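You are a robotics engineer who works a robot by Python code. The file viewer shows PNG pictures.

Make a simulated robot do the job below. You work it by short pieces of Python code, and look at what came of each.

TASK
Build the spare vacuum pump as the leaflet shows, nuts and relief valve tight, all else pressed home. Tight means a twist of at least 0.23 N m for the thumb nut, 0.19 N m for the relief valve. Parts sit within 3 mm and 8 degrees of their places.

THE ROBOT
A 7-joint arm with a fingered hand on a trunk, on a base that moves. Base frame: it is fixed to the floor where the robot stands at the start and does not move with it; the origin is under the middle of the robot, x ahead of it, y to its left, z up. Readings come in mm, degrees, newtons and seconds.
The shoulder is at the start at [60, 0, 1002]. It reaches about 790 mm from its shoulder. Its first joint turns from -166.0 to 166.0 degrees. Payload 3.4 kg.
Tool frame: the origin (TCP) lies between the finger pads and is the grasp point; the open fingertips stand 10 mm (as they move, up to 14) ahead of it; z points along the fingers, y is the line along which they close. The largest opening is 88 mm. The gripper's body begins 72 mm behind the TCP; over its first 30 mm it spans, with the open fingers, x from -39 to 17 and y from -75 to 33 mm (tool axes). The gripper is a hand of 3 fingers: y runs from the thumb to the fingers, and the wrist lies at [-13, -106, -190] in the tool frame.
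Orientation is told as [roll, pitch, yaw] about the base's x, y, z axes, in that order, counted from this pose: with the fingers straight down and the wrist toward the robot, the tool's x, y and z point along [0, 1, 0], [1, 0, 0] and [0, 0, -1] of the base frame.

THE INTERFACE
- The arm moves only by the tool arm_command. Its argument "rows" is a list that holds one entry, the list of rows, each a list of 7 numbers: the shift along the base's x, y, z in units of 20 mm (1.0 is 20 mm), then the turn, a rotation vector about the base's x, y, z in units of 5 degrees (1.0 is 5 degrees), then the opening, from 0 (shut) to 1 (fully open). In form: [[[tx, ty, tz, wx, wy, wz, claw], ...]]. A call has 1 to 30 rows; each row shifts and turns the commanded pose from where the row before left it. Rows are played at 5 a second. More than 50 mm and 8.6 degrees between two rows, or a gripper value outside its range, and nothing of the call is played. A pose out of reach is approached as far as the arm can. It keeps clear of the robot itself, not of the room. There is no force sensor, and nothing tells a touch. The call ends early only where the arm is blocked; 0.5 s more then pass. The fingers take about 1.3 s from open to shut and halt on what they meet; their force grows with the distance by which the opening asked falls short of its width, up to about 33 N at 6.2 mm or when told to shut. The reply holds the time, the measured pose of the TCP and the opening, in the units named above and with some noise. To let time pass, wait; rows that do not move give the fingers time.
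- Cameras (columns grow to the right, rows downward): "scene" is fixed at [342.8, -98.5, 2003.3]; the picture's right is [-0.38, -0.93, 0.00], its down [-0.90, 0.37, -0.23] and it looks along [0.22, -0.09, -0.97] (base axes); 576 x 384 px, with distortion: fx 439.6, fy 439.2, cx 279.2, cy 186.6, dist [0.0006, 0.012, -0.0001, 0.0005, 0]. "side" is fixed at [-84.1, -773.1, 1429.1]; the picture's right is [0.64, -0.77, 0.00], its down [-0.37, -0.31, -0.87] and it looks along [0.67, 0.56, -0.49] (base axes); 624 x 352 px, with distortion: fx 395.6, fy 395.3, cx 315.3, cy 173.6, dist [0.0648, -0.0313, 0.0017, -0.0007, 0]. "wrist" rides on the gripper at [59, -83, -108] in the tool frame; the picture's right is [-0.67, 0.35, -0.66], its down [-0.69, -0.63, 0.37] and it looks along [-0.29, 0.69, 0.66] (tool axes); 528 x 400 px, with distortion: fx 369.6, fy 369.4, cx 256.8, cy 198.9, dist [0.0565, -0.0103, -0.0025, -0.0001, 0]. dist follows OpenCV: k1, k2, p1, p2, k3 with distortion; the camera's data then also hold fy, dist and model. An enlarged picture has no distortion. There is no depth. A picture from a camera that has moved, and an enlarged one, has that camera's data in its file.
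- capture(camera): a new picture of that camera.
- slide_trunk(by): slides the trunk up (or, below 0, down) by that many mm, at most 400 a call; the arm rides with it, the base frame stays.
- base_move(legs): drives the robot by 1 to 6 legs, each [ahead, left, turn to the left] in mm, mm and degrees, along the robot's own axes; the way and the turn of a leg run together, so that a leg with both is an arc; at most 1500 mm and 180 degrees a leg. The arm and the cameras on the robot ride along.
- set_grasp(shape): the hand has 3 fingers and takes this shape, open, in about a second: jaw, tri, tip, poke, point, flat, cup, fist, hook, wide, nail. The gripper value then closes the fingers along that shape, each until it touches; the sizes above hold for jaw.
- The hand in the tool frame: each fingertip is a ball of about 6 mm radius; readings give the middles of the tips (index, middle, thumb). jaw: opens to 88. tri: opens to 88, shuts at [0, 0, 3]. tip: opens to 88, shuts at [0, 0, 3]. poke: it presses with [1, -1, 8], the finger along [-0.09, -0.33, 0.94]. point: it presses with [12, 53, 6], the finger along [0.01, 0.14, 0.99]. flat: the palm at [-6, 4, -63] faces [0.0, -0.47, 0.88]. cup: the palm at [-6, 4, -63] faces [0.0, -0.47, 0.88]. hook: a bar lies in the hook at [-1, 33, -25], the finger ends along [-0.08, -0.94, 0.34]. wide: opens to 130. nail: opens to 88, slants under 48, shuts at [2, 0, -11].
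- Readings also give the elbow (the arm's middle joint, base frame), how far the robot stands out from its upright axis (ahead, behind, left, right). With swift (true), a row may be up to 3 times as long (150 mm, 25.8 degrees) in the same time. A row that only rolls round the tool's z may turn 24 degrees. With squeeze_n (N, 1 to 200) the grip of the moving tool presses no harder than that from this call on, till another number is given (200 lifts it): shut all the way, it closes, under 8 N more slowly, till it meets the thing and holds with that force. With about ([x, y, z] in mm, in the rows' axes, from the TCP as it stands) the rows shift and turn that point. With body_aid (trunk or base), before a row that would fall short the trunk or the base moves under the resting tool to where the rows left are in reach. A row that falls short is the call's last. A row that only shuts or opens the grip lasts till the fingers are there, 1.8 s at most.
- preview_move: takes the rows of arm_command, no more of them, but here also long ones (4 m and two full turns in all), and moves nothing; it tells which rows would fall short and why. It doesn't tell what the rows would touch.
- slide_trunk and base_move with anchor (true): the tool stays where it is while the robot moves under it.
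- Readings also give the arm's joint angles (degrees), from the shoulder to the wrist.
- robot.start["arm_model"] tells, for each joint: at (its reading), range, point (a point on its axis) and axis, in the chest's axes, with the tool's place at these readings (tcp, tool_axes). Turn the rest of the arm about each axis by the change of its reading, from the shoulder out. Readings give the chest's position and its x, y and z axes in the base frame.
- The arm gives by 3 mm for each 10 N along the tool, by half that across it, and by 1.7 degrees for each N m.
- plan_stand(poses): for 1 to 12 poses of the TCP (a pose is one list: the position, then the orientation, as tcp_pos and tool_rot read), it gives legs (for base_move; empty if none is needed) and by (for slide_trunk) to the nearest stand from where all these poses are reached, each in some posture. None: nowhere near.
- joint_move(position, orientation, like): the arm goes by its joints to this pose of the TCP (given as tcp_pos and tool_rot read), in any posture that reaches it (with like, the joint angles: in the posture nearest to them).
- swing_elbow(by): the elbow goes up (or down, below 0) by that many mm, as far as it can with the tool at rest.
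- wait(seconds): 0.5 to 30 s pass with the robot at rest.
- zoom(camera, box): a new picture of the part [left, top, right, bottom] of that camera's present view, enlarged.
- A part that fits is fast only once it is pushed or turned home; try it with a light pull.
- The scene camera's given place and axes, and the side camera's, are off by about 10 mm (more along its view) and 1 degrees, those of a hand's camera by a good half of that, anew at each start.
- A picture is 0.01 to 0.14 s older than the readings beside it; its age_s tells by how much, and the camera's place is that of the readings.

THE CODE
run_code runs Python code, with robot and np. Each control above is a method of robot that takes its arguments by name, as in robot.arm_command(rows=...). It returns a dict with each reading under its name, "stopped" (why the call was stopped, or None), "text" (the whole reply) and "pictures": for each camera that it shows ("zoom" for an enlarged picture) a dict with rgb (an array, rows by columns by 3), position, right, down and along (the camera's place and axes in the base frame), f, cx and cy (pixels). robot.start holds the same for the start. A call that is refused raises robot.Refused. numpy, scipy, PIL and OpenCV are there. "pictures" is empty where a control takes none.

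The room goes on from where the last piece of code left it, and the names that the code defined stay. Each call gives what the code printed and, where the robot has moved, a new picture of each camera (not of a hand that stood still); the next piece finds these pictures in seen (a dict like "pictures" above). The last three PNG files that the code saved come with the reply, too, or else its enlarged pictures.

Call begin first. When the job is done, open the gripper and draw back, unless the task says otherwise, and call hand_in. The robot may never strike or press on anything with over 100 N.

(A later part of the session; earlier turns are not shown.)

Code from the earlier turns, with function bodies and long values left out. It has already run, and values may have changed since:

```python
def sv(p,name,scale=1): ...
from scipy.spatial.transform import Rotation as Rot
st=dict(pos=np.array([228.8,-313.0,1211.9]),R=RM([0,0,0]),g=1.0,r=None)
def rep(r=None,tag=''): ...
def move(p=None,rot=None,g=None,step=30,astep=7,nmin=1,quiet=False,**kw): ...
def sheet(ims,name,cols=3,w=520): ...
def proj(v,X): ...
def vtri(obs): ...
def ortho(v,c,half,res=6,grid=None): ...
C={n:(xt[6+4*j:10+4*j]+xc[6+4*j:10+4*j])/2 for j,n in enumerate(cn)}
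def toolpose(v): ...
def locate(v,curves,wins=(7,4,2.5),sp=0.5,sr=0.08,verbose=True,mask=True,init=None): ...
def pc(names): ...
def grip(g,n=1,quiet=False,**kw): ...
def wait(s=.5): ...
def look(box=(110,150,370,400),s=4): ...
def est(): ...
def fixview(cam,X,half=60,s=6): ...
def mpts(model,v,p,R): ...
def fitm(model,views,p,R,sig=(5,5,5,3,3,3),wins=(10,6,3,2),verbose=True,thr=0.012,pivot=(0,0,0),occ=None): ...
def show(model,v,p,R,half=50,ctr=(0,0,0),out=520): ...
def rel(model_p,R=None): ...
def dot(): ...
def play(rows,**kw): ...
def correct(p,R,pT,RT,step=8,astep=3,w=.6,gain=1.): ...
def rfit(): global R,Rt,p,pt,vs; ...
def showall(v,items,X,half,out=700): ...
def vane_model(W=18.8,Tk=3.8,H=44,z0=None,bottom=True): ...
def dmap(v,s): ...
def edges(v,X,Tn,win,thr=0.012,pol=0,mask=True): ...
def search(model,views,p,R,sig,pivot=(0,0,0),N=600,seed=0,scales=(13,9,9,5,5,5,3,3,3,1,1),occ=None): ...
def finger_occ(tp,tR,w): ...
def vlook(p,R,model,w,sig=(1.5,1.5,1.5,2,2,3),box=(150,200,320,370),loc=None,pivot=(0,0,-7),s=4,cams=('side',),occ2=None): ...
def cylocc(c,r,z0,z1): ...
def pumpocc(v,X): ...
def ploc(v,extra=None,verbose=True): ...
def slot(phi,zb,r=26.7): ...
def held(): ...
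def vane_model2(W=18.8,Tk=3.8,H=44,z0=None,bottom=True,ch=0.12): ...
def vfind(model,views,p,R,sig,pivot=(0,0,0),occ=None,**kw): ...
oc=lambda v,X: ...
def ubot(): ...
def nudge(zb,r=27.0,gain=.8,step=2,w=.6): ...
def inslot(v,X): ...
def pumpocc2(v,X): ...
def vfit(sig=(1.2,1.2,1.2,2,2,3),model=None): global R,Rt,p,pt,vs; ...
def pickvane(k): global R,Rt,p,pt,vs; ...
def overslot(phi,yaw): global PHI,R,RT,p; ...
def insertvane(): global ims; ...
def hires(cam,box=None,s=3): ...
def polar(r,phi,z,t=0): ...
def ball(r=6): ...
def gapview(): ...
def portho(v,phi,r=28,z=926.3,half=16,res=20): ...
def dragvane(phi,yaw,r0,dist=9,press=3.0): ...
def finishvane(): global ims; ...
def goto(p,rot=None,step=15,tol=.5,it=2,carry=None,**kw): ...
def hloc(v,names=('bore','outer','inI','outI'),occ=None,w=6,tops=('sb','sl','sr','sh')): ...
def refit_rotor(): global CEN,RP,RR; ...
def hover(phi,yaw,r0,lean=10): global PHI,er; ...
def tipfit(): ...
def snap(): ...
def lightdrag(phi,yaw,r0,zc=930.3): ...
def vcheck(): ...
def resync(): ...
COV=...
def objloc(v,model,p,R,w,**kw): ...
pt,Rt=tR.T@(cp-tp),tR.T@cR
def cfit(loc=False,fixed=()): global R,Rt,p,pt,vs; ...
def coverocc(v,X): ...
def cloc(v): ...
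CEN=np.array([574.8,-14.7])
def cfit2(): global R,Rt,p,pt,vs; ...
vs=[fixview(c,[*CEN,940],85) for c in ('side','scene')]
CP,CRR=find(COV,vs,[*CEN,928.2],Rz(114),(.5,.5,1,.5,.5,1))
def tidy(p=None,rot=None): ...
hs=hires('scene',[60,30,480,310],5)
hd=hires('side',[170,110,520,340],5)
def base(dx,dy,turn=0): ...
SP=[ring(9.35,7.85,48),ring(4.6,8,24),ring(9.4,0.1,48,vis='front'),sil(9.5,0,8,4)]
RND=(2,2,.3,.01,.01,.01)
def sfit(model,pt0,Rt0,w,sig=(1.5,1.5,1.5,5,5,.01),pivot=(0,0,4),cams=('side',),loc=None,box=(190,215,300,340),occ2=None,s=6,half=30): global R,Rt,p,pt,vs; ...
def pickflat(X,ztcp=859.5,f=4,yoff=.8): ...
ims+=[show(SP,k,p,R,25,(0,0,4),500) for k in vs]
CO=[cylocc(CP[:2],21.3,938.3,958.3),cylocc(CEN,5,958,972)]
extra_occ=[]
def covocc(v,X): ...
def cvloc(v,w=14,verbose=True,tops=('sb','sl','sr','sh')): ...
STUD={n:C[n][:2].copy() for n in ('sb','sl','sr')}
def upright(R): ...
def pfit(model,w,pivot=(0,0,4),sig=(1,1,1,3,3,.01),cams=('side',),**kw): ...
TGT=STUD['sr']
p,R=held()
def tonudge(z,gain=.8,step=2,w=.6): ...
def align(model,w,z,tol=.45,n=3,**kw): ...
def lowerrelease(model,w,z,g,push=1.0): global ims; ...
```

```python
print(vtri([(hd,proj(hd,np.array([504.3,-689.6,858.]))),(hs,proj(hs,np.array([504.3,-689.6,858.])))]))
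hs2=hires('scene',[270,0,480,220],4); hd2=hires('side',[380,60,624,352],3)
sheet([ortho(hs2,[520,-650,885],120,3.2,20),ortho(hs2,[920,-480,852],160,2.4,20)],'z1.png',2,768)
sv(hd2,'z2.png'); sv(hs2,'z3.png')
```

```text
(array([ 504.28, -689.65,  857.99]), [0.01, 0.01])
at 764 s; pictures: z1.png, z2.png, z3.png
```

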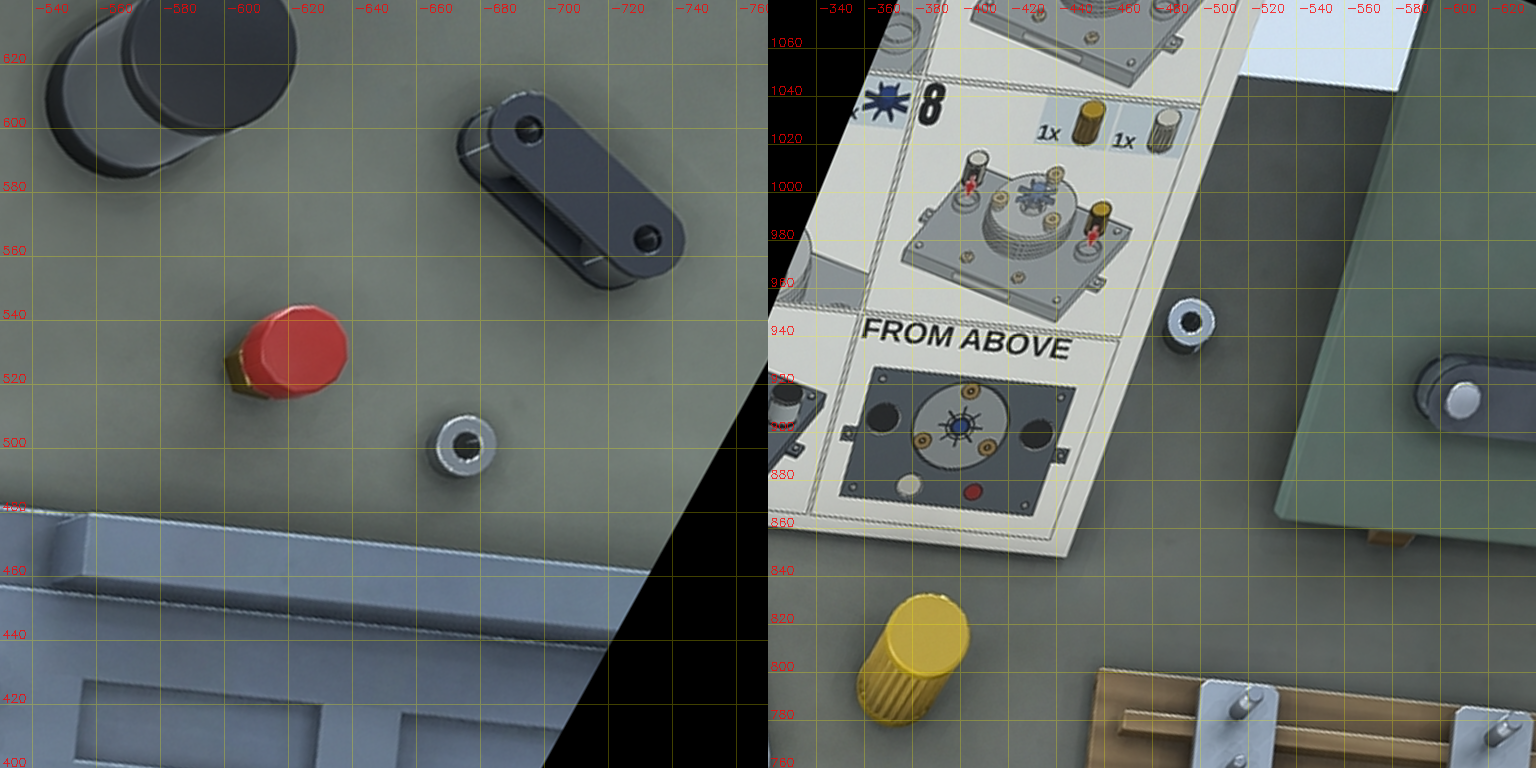

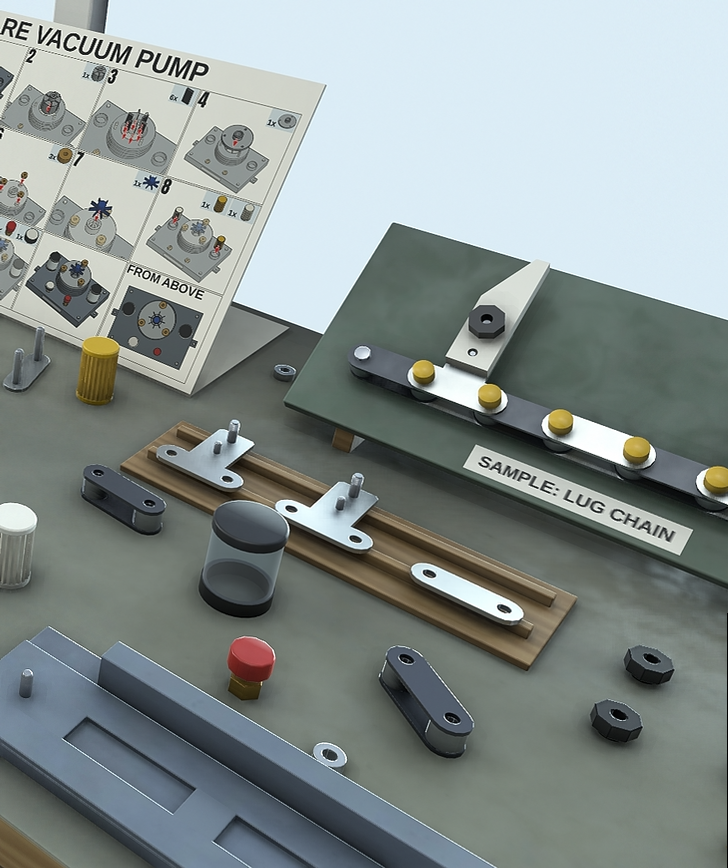

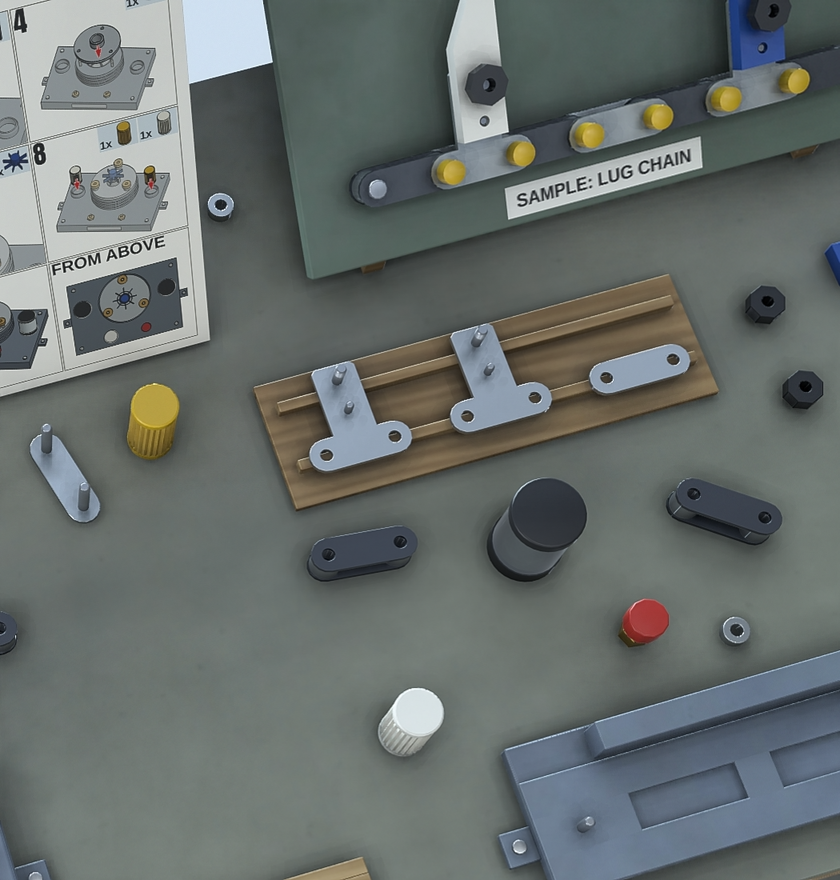

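```python
def hoverpart(model,X,yaw,zh,sig=RND,R0_=np.eye(3),cams=('side',),ztr=1010,half=25,ctr=(0,0,4),w=22,box=(100,200,310,400)):
    global p,R,vs
    move([*st['pos'][:2],max(st['pos'][2],ztr)],step=25,quiet=True); move([*X[:2],ztr],[0,0,yaw],step=30,quiet=True); move([*X[:2],zh],step=15); wait()
    v=look(box,4); vs=[v]+[fixview(c,np.array(X)+ctr,half+10) for c in cams]
    p,R=vfind(model,[v],X,R0_,sig,ctr,finger_occ(*toolpose(v),w))
    sheet([show(model,k,p,R,half,ctr,500) for k in vs],'z1.png',2,500)
grip(.38); hoverpart(SP,[504.3,-689.6,850.2],-82,895)
```

```text
grip 0.38 w 32.5 [[6.6, 23.0, 4.3], [-7.4, 22.7, 2.8], [-0.7, -23.3, 2.4]]
OFF/SHORT [ 504.3 -689.6 1010. ] time: 770.9
tcp_pos: [505.7, -678.3, 1008.2]
tool_rot: [0.0, -0.1, -81.1]
grip_width: 33.1
shape: tri
fingertips: [[7.6, 22.5, 4.3], [-7.4, 22.7, 2.8], [-0.7, -23.3, 2.4]]
joint angles: [40.4, 62.7, -28.2, 15.1, 5.4, 72.6, 34.1]
elbow: [266.8, -366.2, 1095.2]
out of reach, approached as far as the arm can: row 21 (row 21: the arm is stretched; short by 10.0 mm and 1.0 degrees)
joints allow a turn 
Traceback (most recent call last):
  File "code90", line 8, in <module>
    grip(.38); hoverpart(SP,[504.3,-689.6,850.2],-82,895)
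               ~~~~~~~~~^^^^^^^^^^^^^^^^^^^^^^^^^^^^^^^^^
  File "code90", line 4, in hoverpart
    move([*st['pos'][:2],max(st['pos'][2],ztr)],step=25,quiet=True); move([*X[:2],ztr],[0,0,yaw],step=30,quiet=True); move([*X[:2],zh],step=15); wait()
                                                                     ~~~~^^^^^^^^^^^^^^^^^^^^^^^^^^^^^^^^^^^^^^^^^^^
  File "code9", line 30, in move
    r=play(mkrows(st['pos'],st['R'],p,R,g,step,astep,nmin),**kw)
  File "code38", line 8, in play
    if 'short' in r['text']: st['pos'],st['R']=p,R; raise RuntimeError('short')
                                                    ^^^^^^^^^^^^^^^^^^^^^^^^^^^
RuntimeError: short
at 771 s; pictures: scene, wrist, side
```

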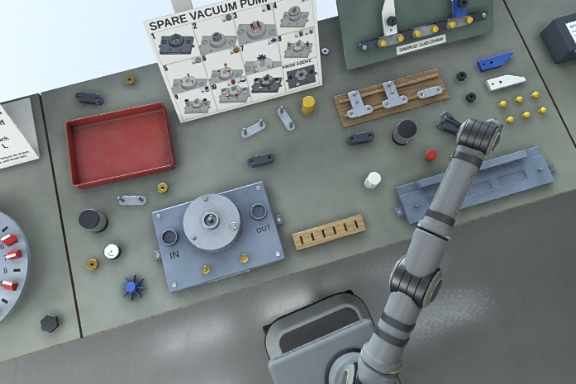

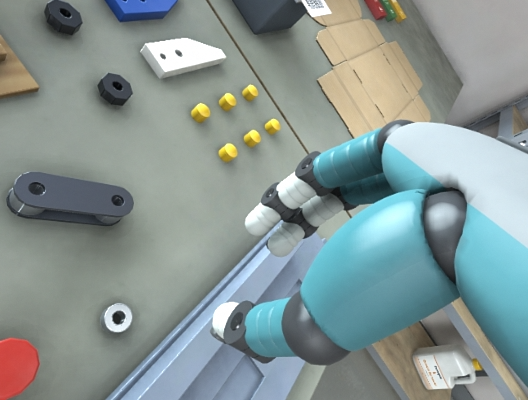

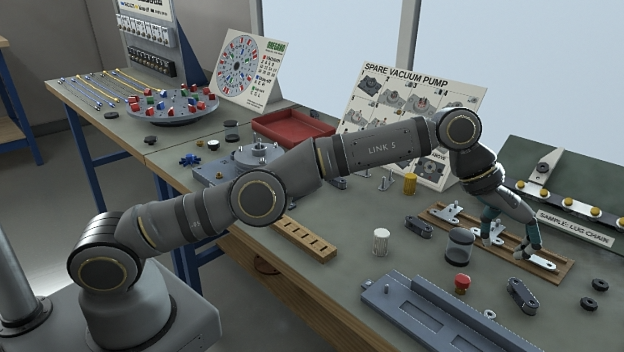

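```python
base(0,-70); hoverpart(SP,[504.3,-689.6,850.2],-82,895,ztr=990)
```

```text
chest [30.1, -264.9, 1001.1] [32.1, -263.9, 0.3] tcp [ 505.53 -748.05 1008.22]
 t 776.1 pos [ 503.4 -688.1  894.7] rot [-0.1, 0.0, -82.1] err [-0.9  1.5 -0.3] [-0.01  0.1  -0.1 ] w 33.1 J [19, 47, -34, 70, -2, 40, 45] stop None
fit [ 504.39 -688.38  849.92] rpy [0. 0. 0.] inl [(56, 79)]
at 777 s; pictures: scene, wrist, side, z1.png
```

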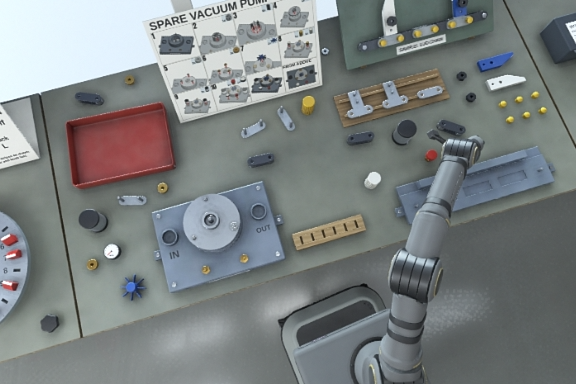

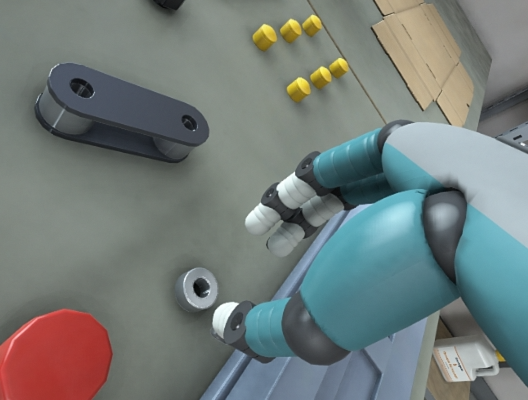

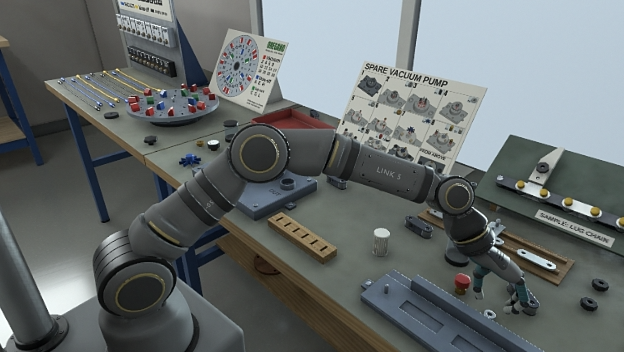

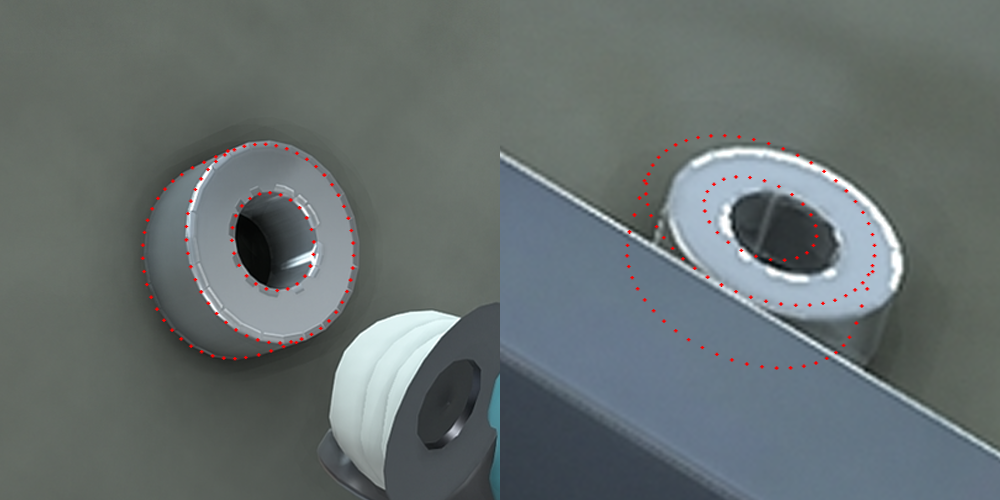

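```python
def pickpart(model,ztcp,f,w0,w1,yoff=.8,pivot=(0,0,4),hov=7,lift=24,sig=RND,box=(150,200,320,370),xoff=0,cams=(),dsig=(1.5,1.5,1.5,5,5,.01),half=25):
    global p,R,pt,Rt,ims
    X=p.copy(); off=lambda R_:(yoff*R_[:,1]+xoff*R_[:,0])[:2]
    goto([*(X[:2]-off(st['R'])),ztcp+hov],step=8,it=1,tol=.8)
    for i in range(3):
        v=look(box,4); tp,tR=toolpose(v); p,R=vfind(model,[v],p,R,sig,pivot,finger_occ(tp,tR,w0),verbose=False); e=p[:2]-off(tR)-tp[:2]; print('  centre',e,'z',p[2].round(1))
        if np.linalg.norm(e)<.6 or i==2: break
        if np.linalg.norm(e)>5: raise RuntimeError('part moved')
        move(st['pos']+[*(.8*e),0],quiet=True); wait(.6)
    move(st['pos']+[0,0,ztcp-tp[2]+(p[2]-X[2])],step=2,quiet=True); wait(); rep()
    tp,tR=est(); pt,Rt=tR.T@(p-tp),tR.T@R
    grip(0,squeeze_n=f); wait(.7)
    move(st['pos']+[0,0,lift],step=4,quiet=True); wait()
    sfit(model,pt,Rt,w1,sig=dsig,pivot=pivot,cams=cams,box=box,s=4,half=half+10); ims=[show(model,k,p,R,half,pivot,500) for k in vs]; sheet(ims,'z1.png',2,500)
pickpart(SP,859.3,4,22,14)
```

```text
goto [ 504.28 -687.59  866.3 ] at [ 504.82 -687.27  866.29] [ -0.04   0.03 -82.21] cmd [ 505.62 -688.5   865.87] w 33.1 J [19, 49, -34, 71, -2, 37, 47]
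  centre [0.26 0.86] z 852.4
  centre [0.32 1.04] z 852.6
  centre [0.05 0.2 ] z 852.5
 t 783.0 pos [ 505.7 -685.5  861.6] rot [-0.1, 0.0, -82.1] err [-0.39  1.47 -0.26] [-0.01  0.1  -0.1 ] w 33.1 J [19, 50, -34, 71, -2, 37, 47] stop None
grip 0 w 11.7 [[7.0, 9.6, 2.6], [-6.6, 11.6, 3.6], [0.0, -14.5, 2.6]]
fit [ 508.06 -690.41  879.59] rpy [ 3.62 10.23  0.05] inl [(20, 28)]
   in tool [1.52 3.96 7.51] axis [ 0.17  0.09 -0.98] tool [ 506.03 -686.69  887.11] w 0.0 [[7.3, 2.5, 2.6], [-7.6, 2.2, 2.7], [-0.7, -5.4, 1.5]] dz 1.3
at 788 s; pictures: scene, wrist, side, z1.png
```

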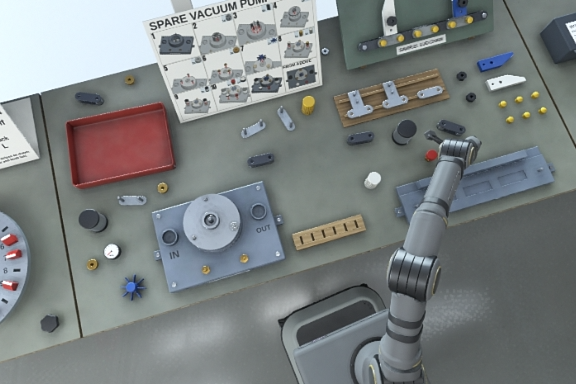

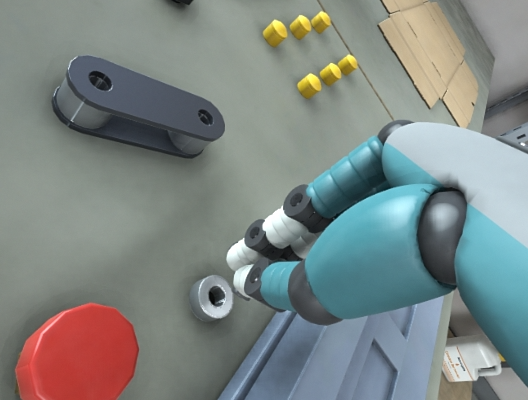

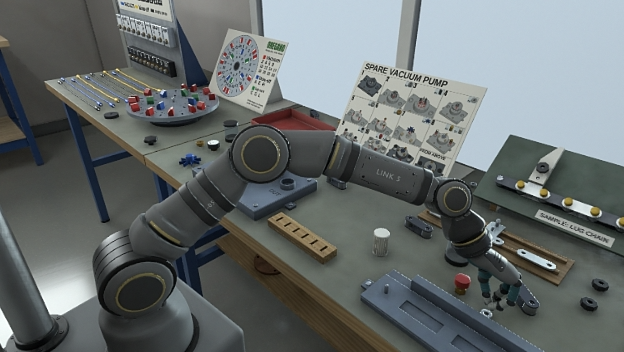

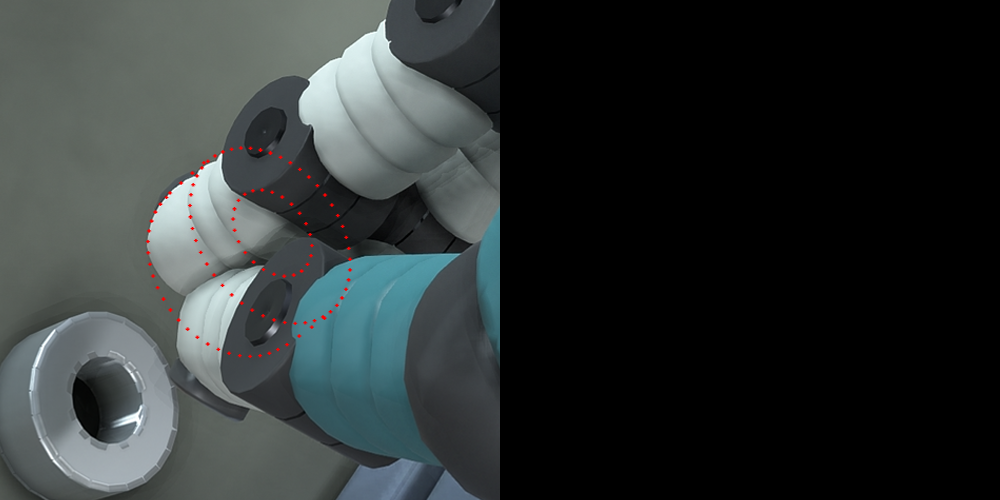

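```python
RND=(2,2,.01,.01,.01,.01)
def vfind(model,views,p,R,sig,pivot=(0,0,0),occ=None,**kw):
    best=None; p0,R0_=np.array(p,float),R
    for seed in range(3):
        pp,RR_=search(model,views,p,R,sig,pivot,occ=occ,seed=seed); pp,RR_=fitm(model,views,pp,RR_,sig,wins=(3,2),pivot=pivot,occ=occ,verbose=False); sc=0
        for v in views:
            X,Tn=mpts(model,v,pp,RR_); Xw=pp+X@RR_.T; e,nr,ok=edges(v,Xw,Tn@RR_.T,2.5,mask=False)
            if occ is not None: ok&=~occ(v,Xw)
            sc+=(ok&(np.abs(((proj(v,Xw)-e)*nr).sum(1))<.8)).sum()
        if best is None or sc>best[0]: best=(sc,pp,RR_)
    return fitm(model,views,best[1],best[2],sig,wins=(2,),pivot=pivot,occ=occ,**kw)
grip(.38); wait(); v=look((100,200,310,400),4)
p,R=vfind(SP,[v],[505,-687.5,850.2],np.eye(3),RND,(0,0,4),finger_occ(*toolpose(v),22))
pickpart(SP,859.2,4,22,14)
```

```text
grip 0.38 w 33.6 [[7.1, 23.5, 5.2], [-7.5, 23.0, 2.8], [0.1, -24.3, 1.7]]
fit [ 502.53 -683.56  850.2 ] rpy [ 0.  0. -0.] inl [(40, 58)]
goto [ 502.42 -682.77  866.2 ] at [ 503.05 -683.52  865.57] [ -0.06  -0.01 -82.18] cmd [ 501.98 -682.45  865.56] w 33.7 J [18, 48, -34, 73, -2, 36, 47]
  centre [0.62 1.61] z 851.9
  centre [ 0.54 -0.22] z 852.1
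 t 794.4 pos [ 502.2 -679.5  861.6] rot [-0.1, 0.0, -82.1] err [-0.28  1.67  0.09] [-0.01  0.1  -0.1 ] w 33.7 J [17, 48, -34, 74, -2, 35, 48] stop None
grip 0 w 11.5 [[8.1, 10.4, 3.6], [-7.1, 11.6, 3.4], [0.3, -15.1, 3.1]]
fit [ 501.26 -679.83  871.41] rpy [-15.75  -1.14   0.06] inl [(35, 44)]
   in tool [-1.49 -1.29 14.08] axis [ 0.02 -0.27 -0.96] tool [ 502.94 -680.91  885.49] w 10.2 [[6.8, 7.5, 3.2], [-7.0, 8.8, 3.0], [1.4, -11.5, 1.9]] dz -0.0
at 799 s; pictures: scene, wrist, side, z1.png
```

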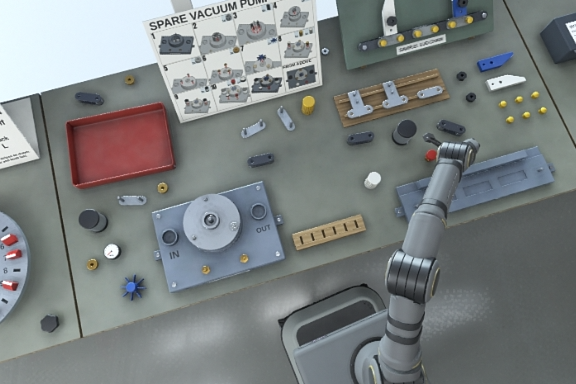

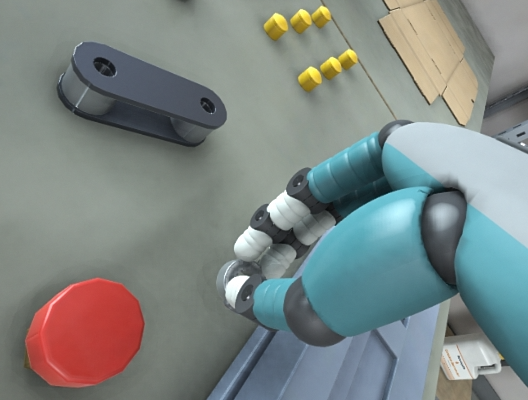

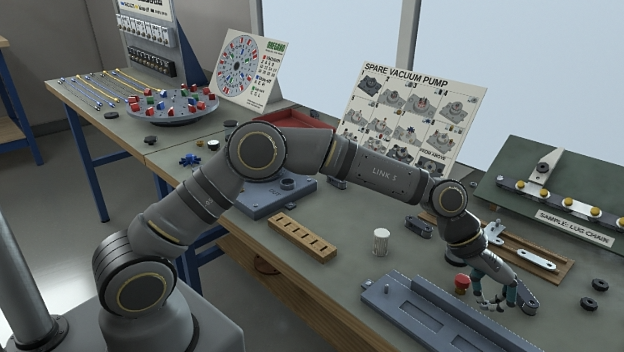

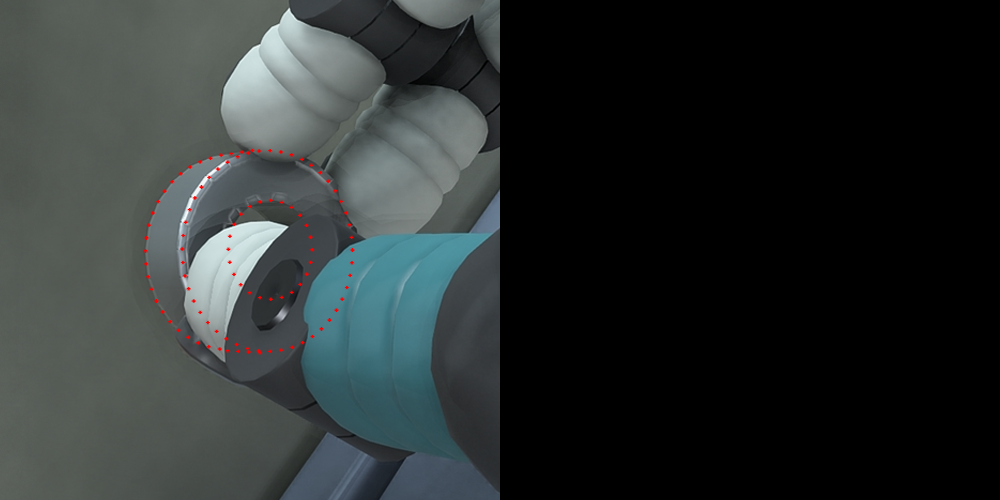

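```python
def pickpart(model,ztcp,f,w0,w1,yoff=.8,pivot=(0,0,4),hov=7,lift=24,sig=(2,2,.01,.01,.01,.01),box=(150,200,320,370),xoff=0,cams=(),dsig=(1.5,1.5,1.5,5,5,.01),half=25):
    global p,R,pt,Rt,ims
    X=p.copy(); off=lambda R_:(yoff*R_[:,1]+xoff*R_[:,0])[:2]
    goto([*(X[:2]-off(st['R'])),ztcp+hov],step=8,it=1,tol=.8)
    for i in range(3):
        v=look(box,4); tp,tR=toolpose(v); p,R=vfind(model,[v],p,R,sig,pivot,finger_occ(tp,tR,w0),verbose=False); e=p[:2]-off(tR)-tp[:2]; print('  centre',e,'z',p[2].round(1))
        if np.linalg.norm(e)<.6 or i==2: break
        if np.linalg.norm(e)>5: raise RuntimeError('part moved')
        move(st['pos']+[*(.8*e),0],quiet=True); wait(.6)
    im0=show(model,v,p,R,half,pivot,500)
    move(st['pos']+[0,0,ztcp-tp[2]],step=2,quiet=True); wait(); rep()
    tp,tR=est(); pt,Rt=tR.T@(p-tp),tR.T@R
    grip(0,squeeze_n=f); wait(.7)
    move(st['pos']+[0,0,lift],step=4,quiet=True); wait()
    sfit(model,pt,Rt,w1,sig=dsig,pivot=pivot,cams=cams,box=box,s=4,half=half+10); ims=[im0]+[show(model,k,p,R,half,pivot,500) for k in vs]; sheet(ims,'z1.png',3,500)
print(p,R)
move(st['pos']+[0,0,-22],step=4); wait()
grip(.38); wait(.5)
move(st['pos']+[0,0,22],step=6); wait()
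v=look((100,200,310,400),4)
p,R=vfind(SP,[v],[p[0],p[1],850.2],np.eye(3),(2,2,.01,.01,.01,.01),(0,0,4),finger_occ(*toolpose(v),22))
sheet([show(SP,v,p,R,30,(0,0,4),600)],'z1.png',1,600)
```

```text
[ 501.26 -679.83  871.41] [[ 1.    0.   -0.02]
 [ 0.    0.96  0.27]
 [ 0.02 -0.27  0.96]]
 t 800.4 pos [ 502.  -680.   865.8] rot [-0.1, -0.1, -82.1] err [-0.48  1.17  2.29] [-0.11  0.09 -0.1 ] w 10.2 J [17, 48, -34, 74, -2, 36, 48] stop None
grip 0.38 w 35.4 [[7.3, 22.9, 3.2], [-6.1, 23.5, 3.1], [-0.3, -25.1, 1.9]]
 t 804.2 pos [ 502.  -680.7  886.4] rot [-0.1, 0.0, -82.1] err [-0.48  0.47  0.89] [-0.01  0.1  -0.1 ] w 35.4 J [17, 46, -34, 73, -2, 38, 47] stop None
fit [ 501.35 -678.95  850.2 ] rpy [ 0.  0. -0.] inl [(50, 68)]
at 805 s; pictures: scene, wrist, side, z1.png
```

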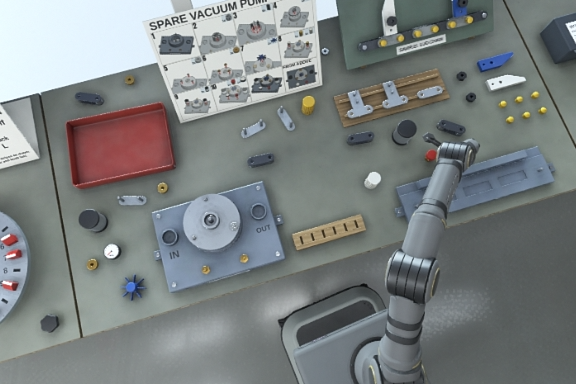

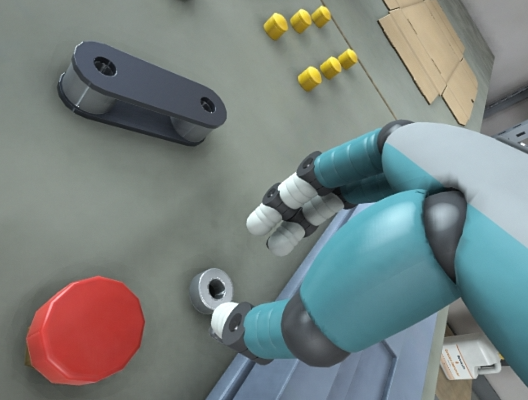

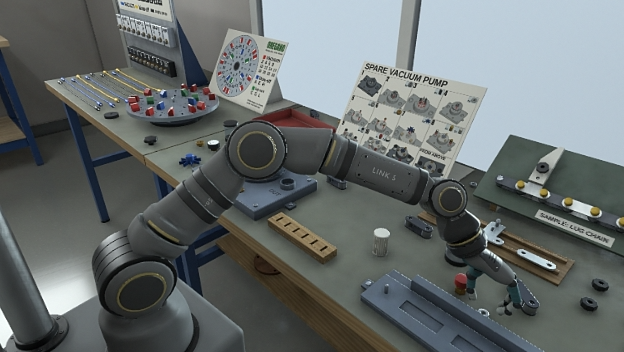

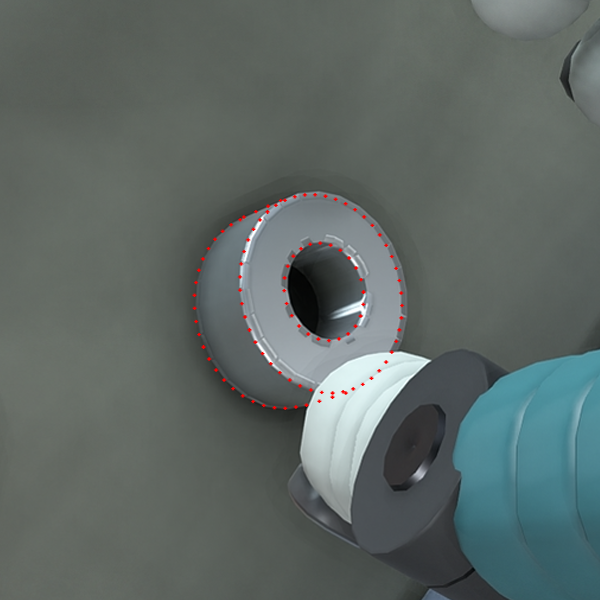

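```python
pickpart(SP,859.3,4,34,14)
```

```text
goto [ 501.24 -678.16  866.3 ] at [ 501.16 -678.95  864.96] [ -0.06  -0.03 -82.21] cmd [ 501.39 -679.72  865.49] w 35.4 J [17, 48, -34, 75, -2, 36, 48]
  centre [-0.5   1.92] z 850.2
  centre [-0.35 -0.86] z 850.2
  centre [-0.08 -0.25] z 850.2
 t 811.3 pos [ 500.9 -678.3  860.1] rot [0.0, -0.1, -82.1] err [0.19 0.57 1.46] [-0.1  -0.01 -0.1 ] w 35.2 J [17, 48, -34, 75, -2, 35, 48] stop None
grip 0 w 17.4 [[8.1, 11.2, 3.0], [-7.7, 15.4, 2.8], [0.3, -15.5, 3.4]]
fit [ 498.87 -676.31  872.1 ] rpy [ 2.37  0.21 -0.02] inl [(36, 46)]
   in tool [-1.57 -1.76  9.94] axis [-0.    0.04 -1.  ] tool [ 500.67 -677.84  882.04] w 9.5 [[7.6, 8.9, 4.0], [-7.6, 12.9, 3.4], [0.1, -15.5, 2.6]] dz -0.6
at 815 s; pictures: scene, wrist, side, z1.png
```

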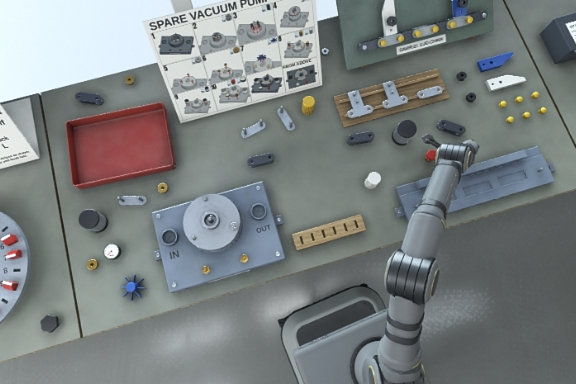

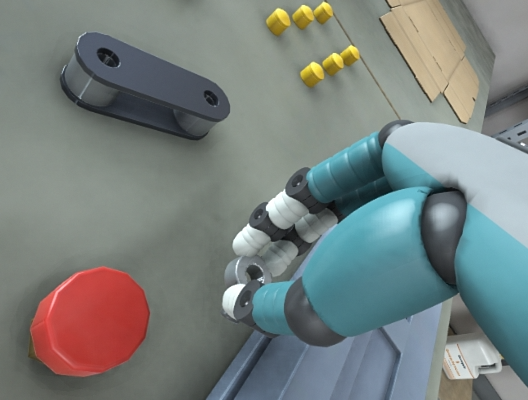

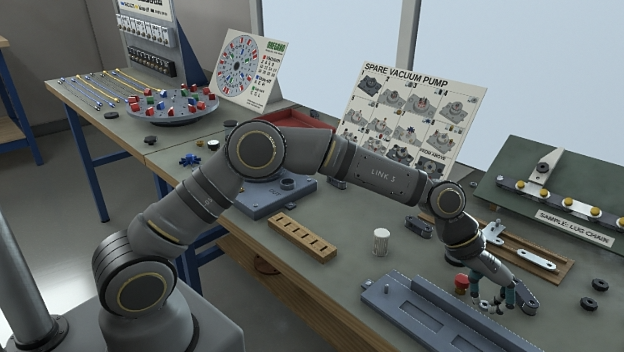

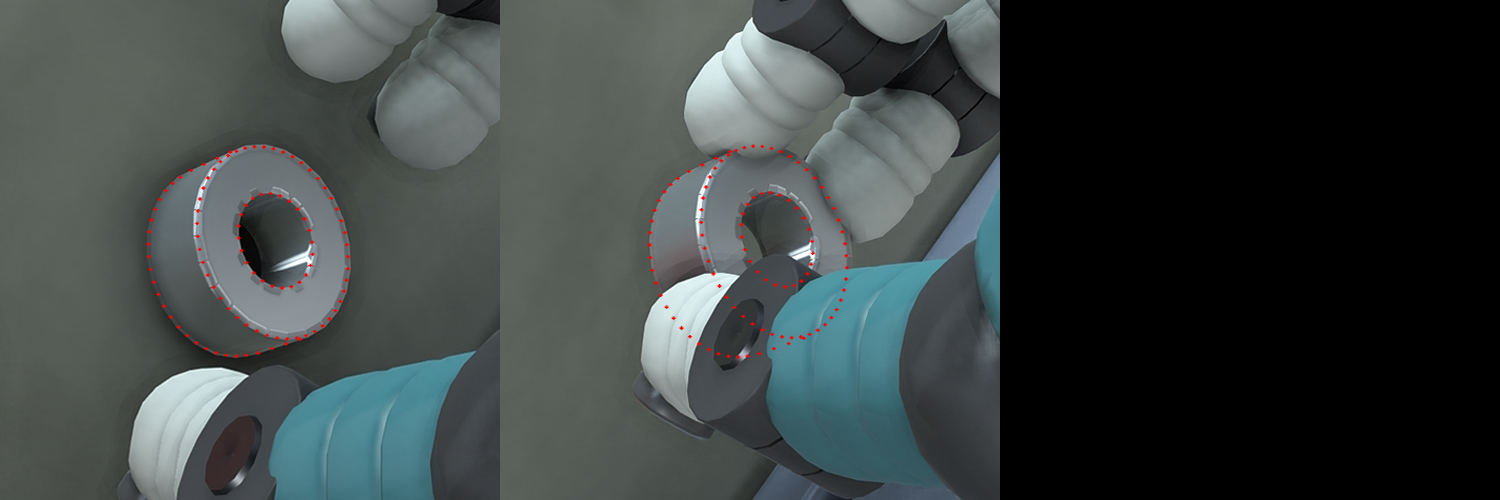

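```python
move([*st['pos'][:2],1030],step=15)
move([560,-420,1040],[0,0,-30],step=25)
base(0,200)
sfit(SP,pt,Rt,14,cams=(),box=(150,200,320,370),s=4)
print(STUD)
sheet([show(SP,k,p,R,25,(0,0,4),500) for k in vs],'z1.png',1,500)
```

```text
t 817.6 pos [ 500.1 -677.9 1028.5] rot [-0.1, 0.1, -82.1] err [-0.61  0.97 -1.5 ] [ 0.09  0.11 -0.1 ] w 9.5 J [21, 40, -34, 55, -2, 60, 40] stop None
 t 821.0 pos [ 558.3 -419.7 1040.2] rot [0.0, -0.1, -30.0] err [-1.7  0.3  0.2] [-0.05 -0.09 -0.  ] w 10.5 J [-1, 10, -20, 92, -6, 43, 15] stop None
chest [30.6, -58.3, 1000.9] [30.9, -60.7, 0.2] tcp [ 558.23 -214.19 1039.78]
fit [ 557.2  -216.64 1027.96] rpy [ 2.71  0.71 52.15] inl [(34, 44)]
   in tool [-2.62  0.31 11.82] axis [ 0.    0.05 -1.  ] tool [ 558.23 -214.19 1039.78] w 11.0 [[8.0, 7.9, 3.5], [-6.8, 11.3, 2.0], [-0.5, -14.1, 2.0]] dz 0.0
{'sb': array([632.59, -20.82]), 'sl': array([551.15,  38.4 ]), 'sr': array([540.64, -61.73])}
at 823 s; pictures: scene, wrist, side, z1.png
```

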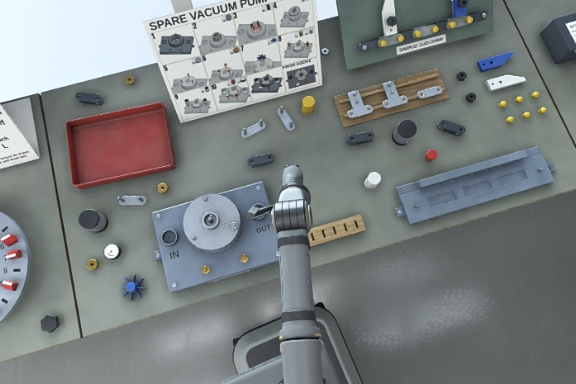

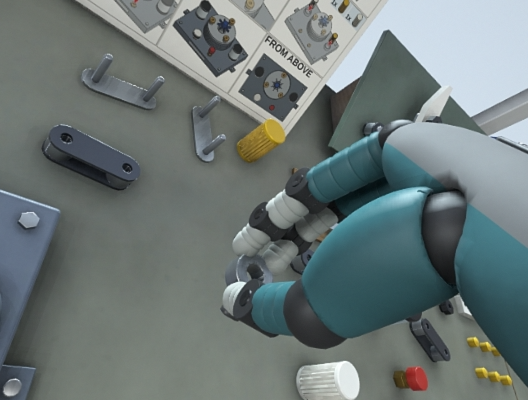

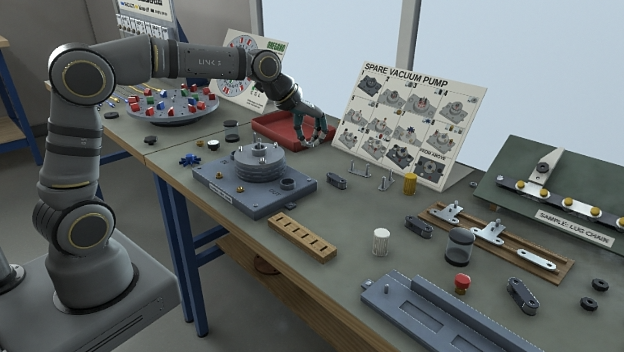

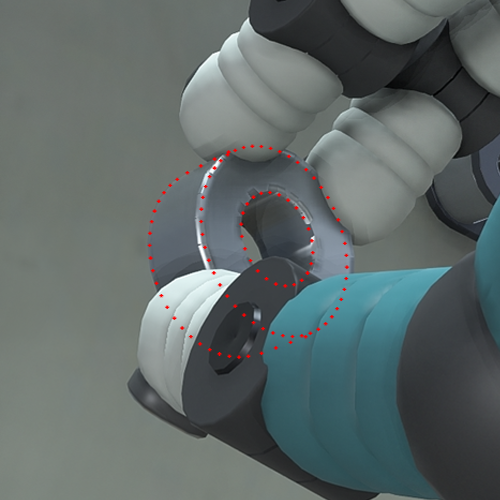

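```python
pt=np.array([-1.7,-1.4,10.2])
TGT=STUD['sb']
move([*TGT,1020],[0,0,-60],step=25); move([*TGT,985],step=10); wait()
p,R=held(); correct(p,R,[*TGT,961],upright(R)); pfit(SP,14,sig=(1.5,1.5,1.5,5,5,.01))
sheet([show(SP,k,p,R,30,(0,0,4),600) for k in vs],'z1.png',2,600)
```

```text
t 825.9 pos [ 634.6  -20.7 1018.6] rot [0.0, 0.1, -59.8] err [ 2.01  0.12 -1.4 ] [0.09 0.05 0.2 ] w 11.0 J [-25, 38, -20, 56, -23, 76, 74] stop None
 t 827.2 pos [634.2 -20.1 984.8] rot [-0.1, 0.0, -59.9] err [ 1.61  0.72 -0.2 ] [-0.05  0.09  0.1 ] w 10.2 J [-26, 38, -20, 62, -24, 70, 77] stop None
locate [ 0.26 -0.39 -0.15  0.01 -0.    0.02] inl 14 / 20
fit [632.93 -22.   961.93] rpy [-2.55 -2.56 22.27] inl [(33, 48), (59, 68)]
   in tool [-1.36 -1.34  9.13] axis [-0.03 -0.   -1.  ] tool [634.51 -22.13 971.12] w 10.9 [[7.6, 7.2, 2.8], [-6.8, 11.3, 2.0], [0.1, -14.1, 2.7]] dz -0.6
   off target [ 0.35 -1.18] z 961.9 axis [-0.06  0.02  1.  ]
at 829 s; pictures: scene, wrist, side, z1.png
```

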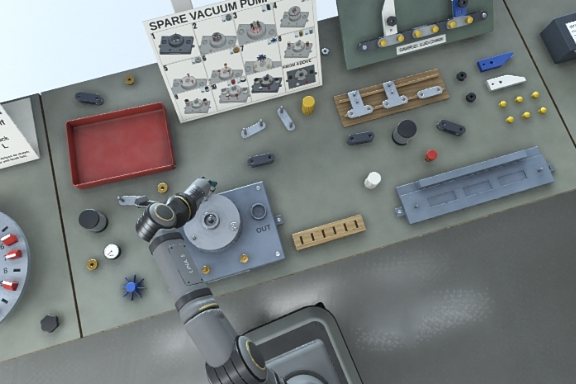

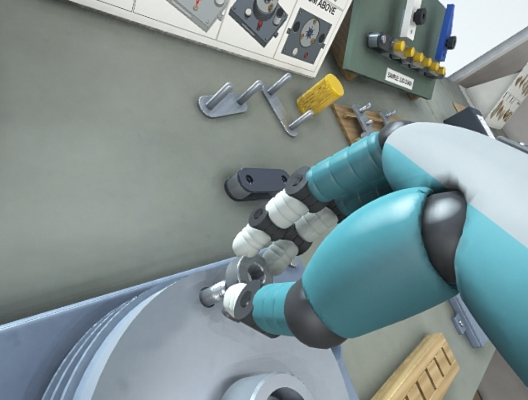

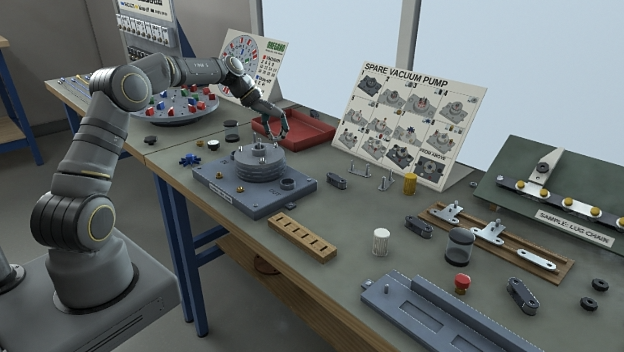

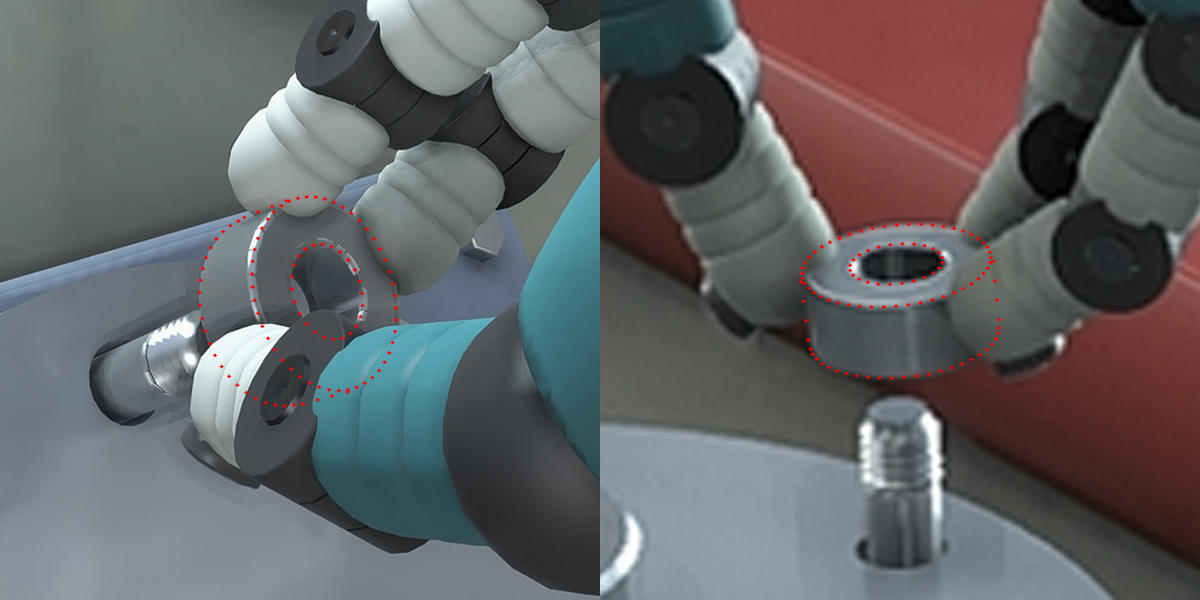

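```python
align(SP,14,956); tonudge(949.5,.5); pfit(SP,14)
sheet([show(SP,k,p,R,30,(0,0,4),600) for k in vs],'z1.png',2,600)
```

```text
locate [-0.2  -0.6  -0.04 -0.01  0.02  0.01] inl 20 / 23
fit [632.28 -22.02 956.13] rpy [-0.68  0.39 22.21] inl [(35, 50), (59, 73)]
   in tool [-1.94 -0.48 10.1 ] axis [-0.03 -0.01 -1.  ] tool [634.49 -21.28 966.15] w 10.9 [[7.6, 7.2, 2.8], [-6.8, 11.3, 2.0], [0.1, -14.1, 2.7]] dz 0.4
   off target [-0.31 -1.19] z 956.1 axis [0.   0.01 1.  ]
locate [-0.91 -0.37 -0.23  0.02  0.05 -0.03] inl 19 / 23
fit [632.37 -20.94 955.59] rpy [-0.83  0.14 22.18] inl [(31, 45), (56, 69)]
   in tool [-1.6  -1.01  9.58] axis [-0.03 -0.01 -1.  ] tool [634.54 -20.83 965.11] w 10.9 [[7.6, 7.2, 2.8], [-6.8, 11.3, 2.0], [0.1, -14.1, 2.7]] dz -0.5
   off target [-0.21 -0.11] z 955.6 axis [-0.    0.01  1.  ]
locate [-0.54 -0.5   0.03 -0.    0.03 -0.01] inl 20 / 21
fit [632.2  -20.66 949.26] rpy [-1.51  5.1  22.17] inl [(32, 49), (53, 78)]
   in tool [-1.86 -0.81  9.69] axis [ 0.06 -0.01 -1.  ] tool [634.49 -20.24 958.88] w 10.5 [[8.3, 9.4, 4.4], [-6.8, 11.3, 2.0], [0.1, -14.1, 2.7]] dz -0.7
   off target [-0.39  0.17] z 949.3 axis [0.07 0.06 1.  ]
at 833 s; pictures: scene, wrist, side, z1.png
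```

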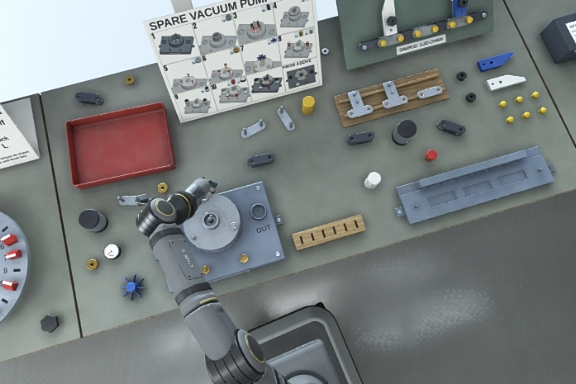

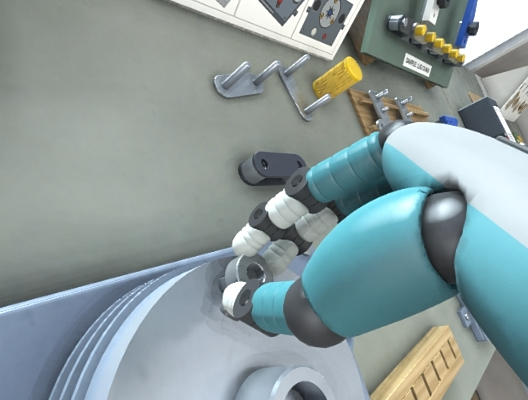

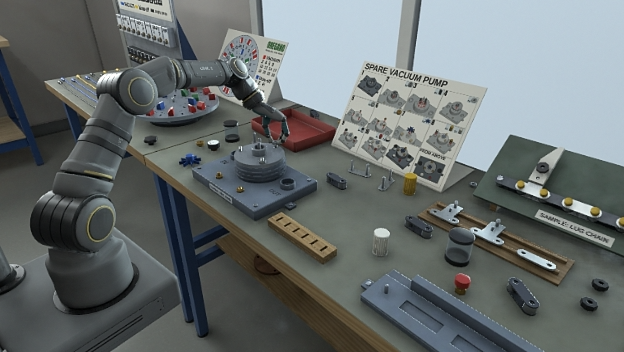

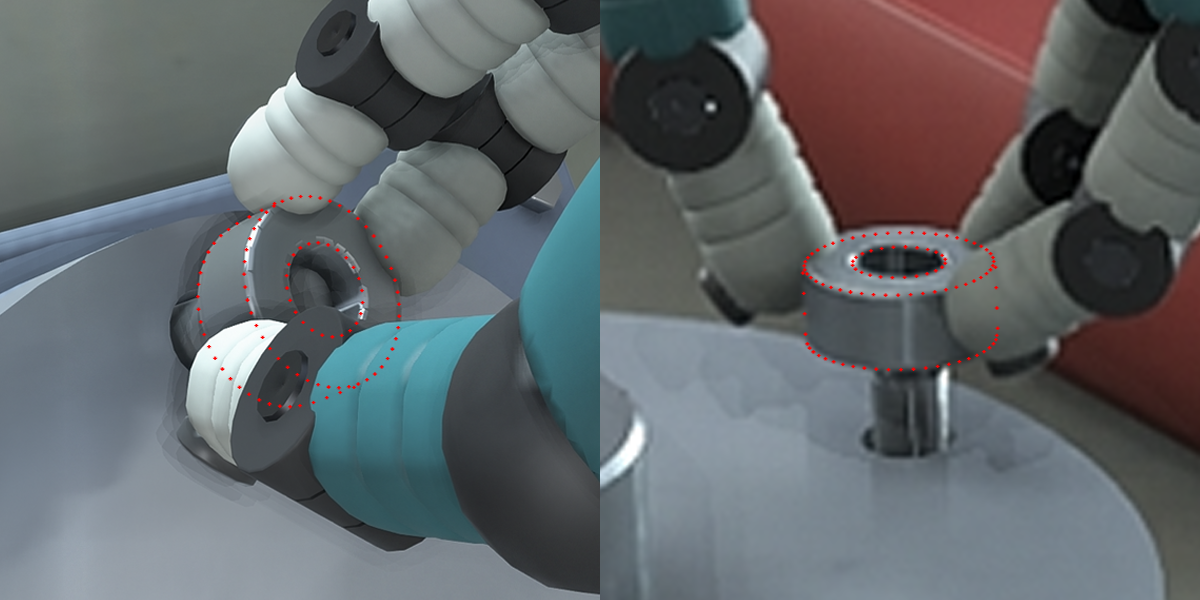

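```python
lowerrelease(SP,14,938.3,.36)
```

```text
locate [-0.26 -0.45 -0.28  0.01  0.02  0.03] inl 19 / 26
fit [632.44 -21.12 938.19] rpy [-0.78  3.42 22.25] inl [(30, 40), (48, 67)]
   in tool [-1.82 -0.58  9.84] axis [ 0.03 -0.   -1.  ] tool [634.59 -20.54 947.96] w 10.6 [[8.3, 9.4, 4.4], [-6.8, 11.3, 2.0], [0.1, -14.1, 2.7]] dz 0.4
   off target [-0.15 -0.3 ] z 938.2 axis [0.05 0.03 1.  ]
grip 0.36 w 34.2 [[8.6, 22.3, 4.4], [-8.0, 22.0, 3.1], [1.4, -26.0, 1.8]]
locate [-0.09 -0.74 -0.   -0.03 -0.    0.05] inl 30 / 33
fit [632.58 -21.4  937.96] rpy [-2.08  1.03 22.22] inl [(53, 72), (58, 81)]
at 841 s; pictures: scene, wrist, side, z1.png
```

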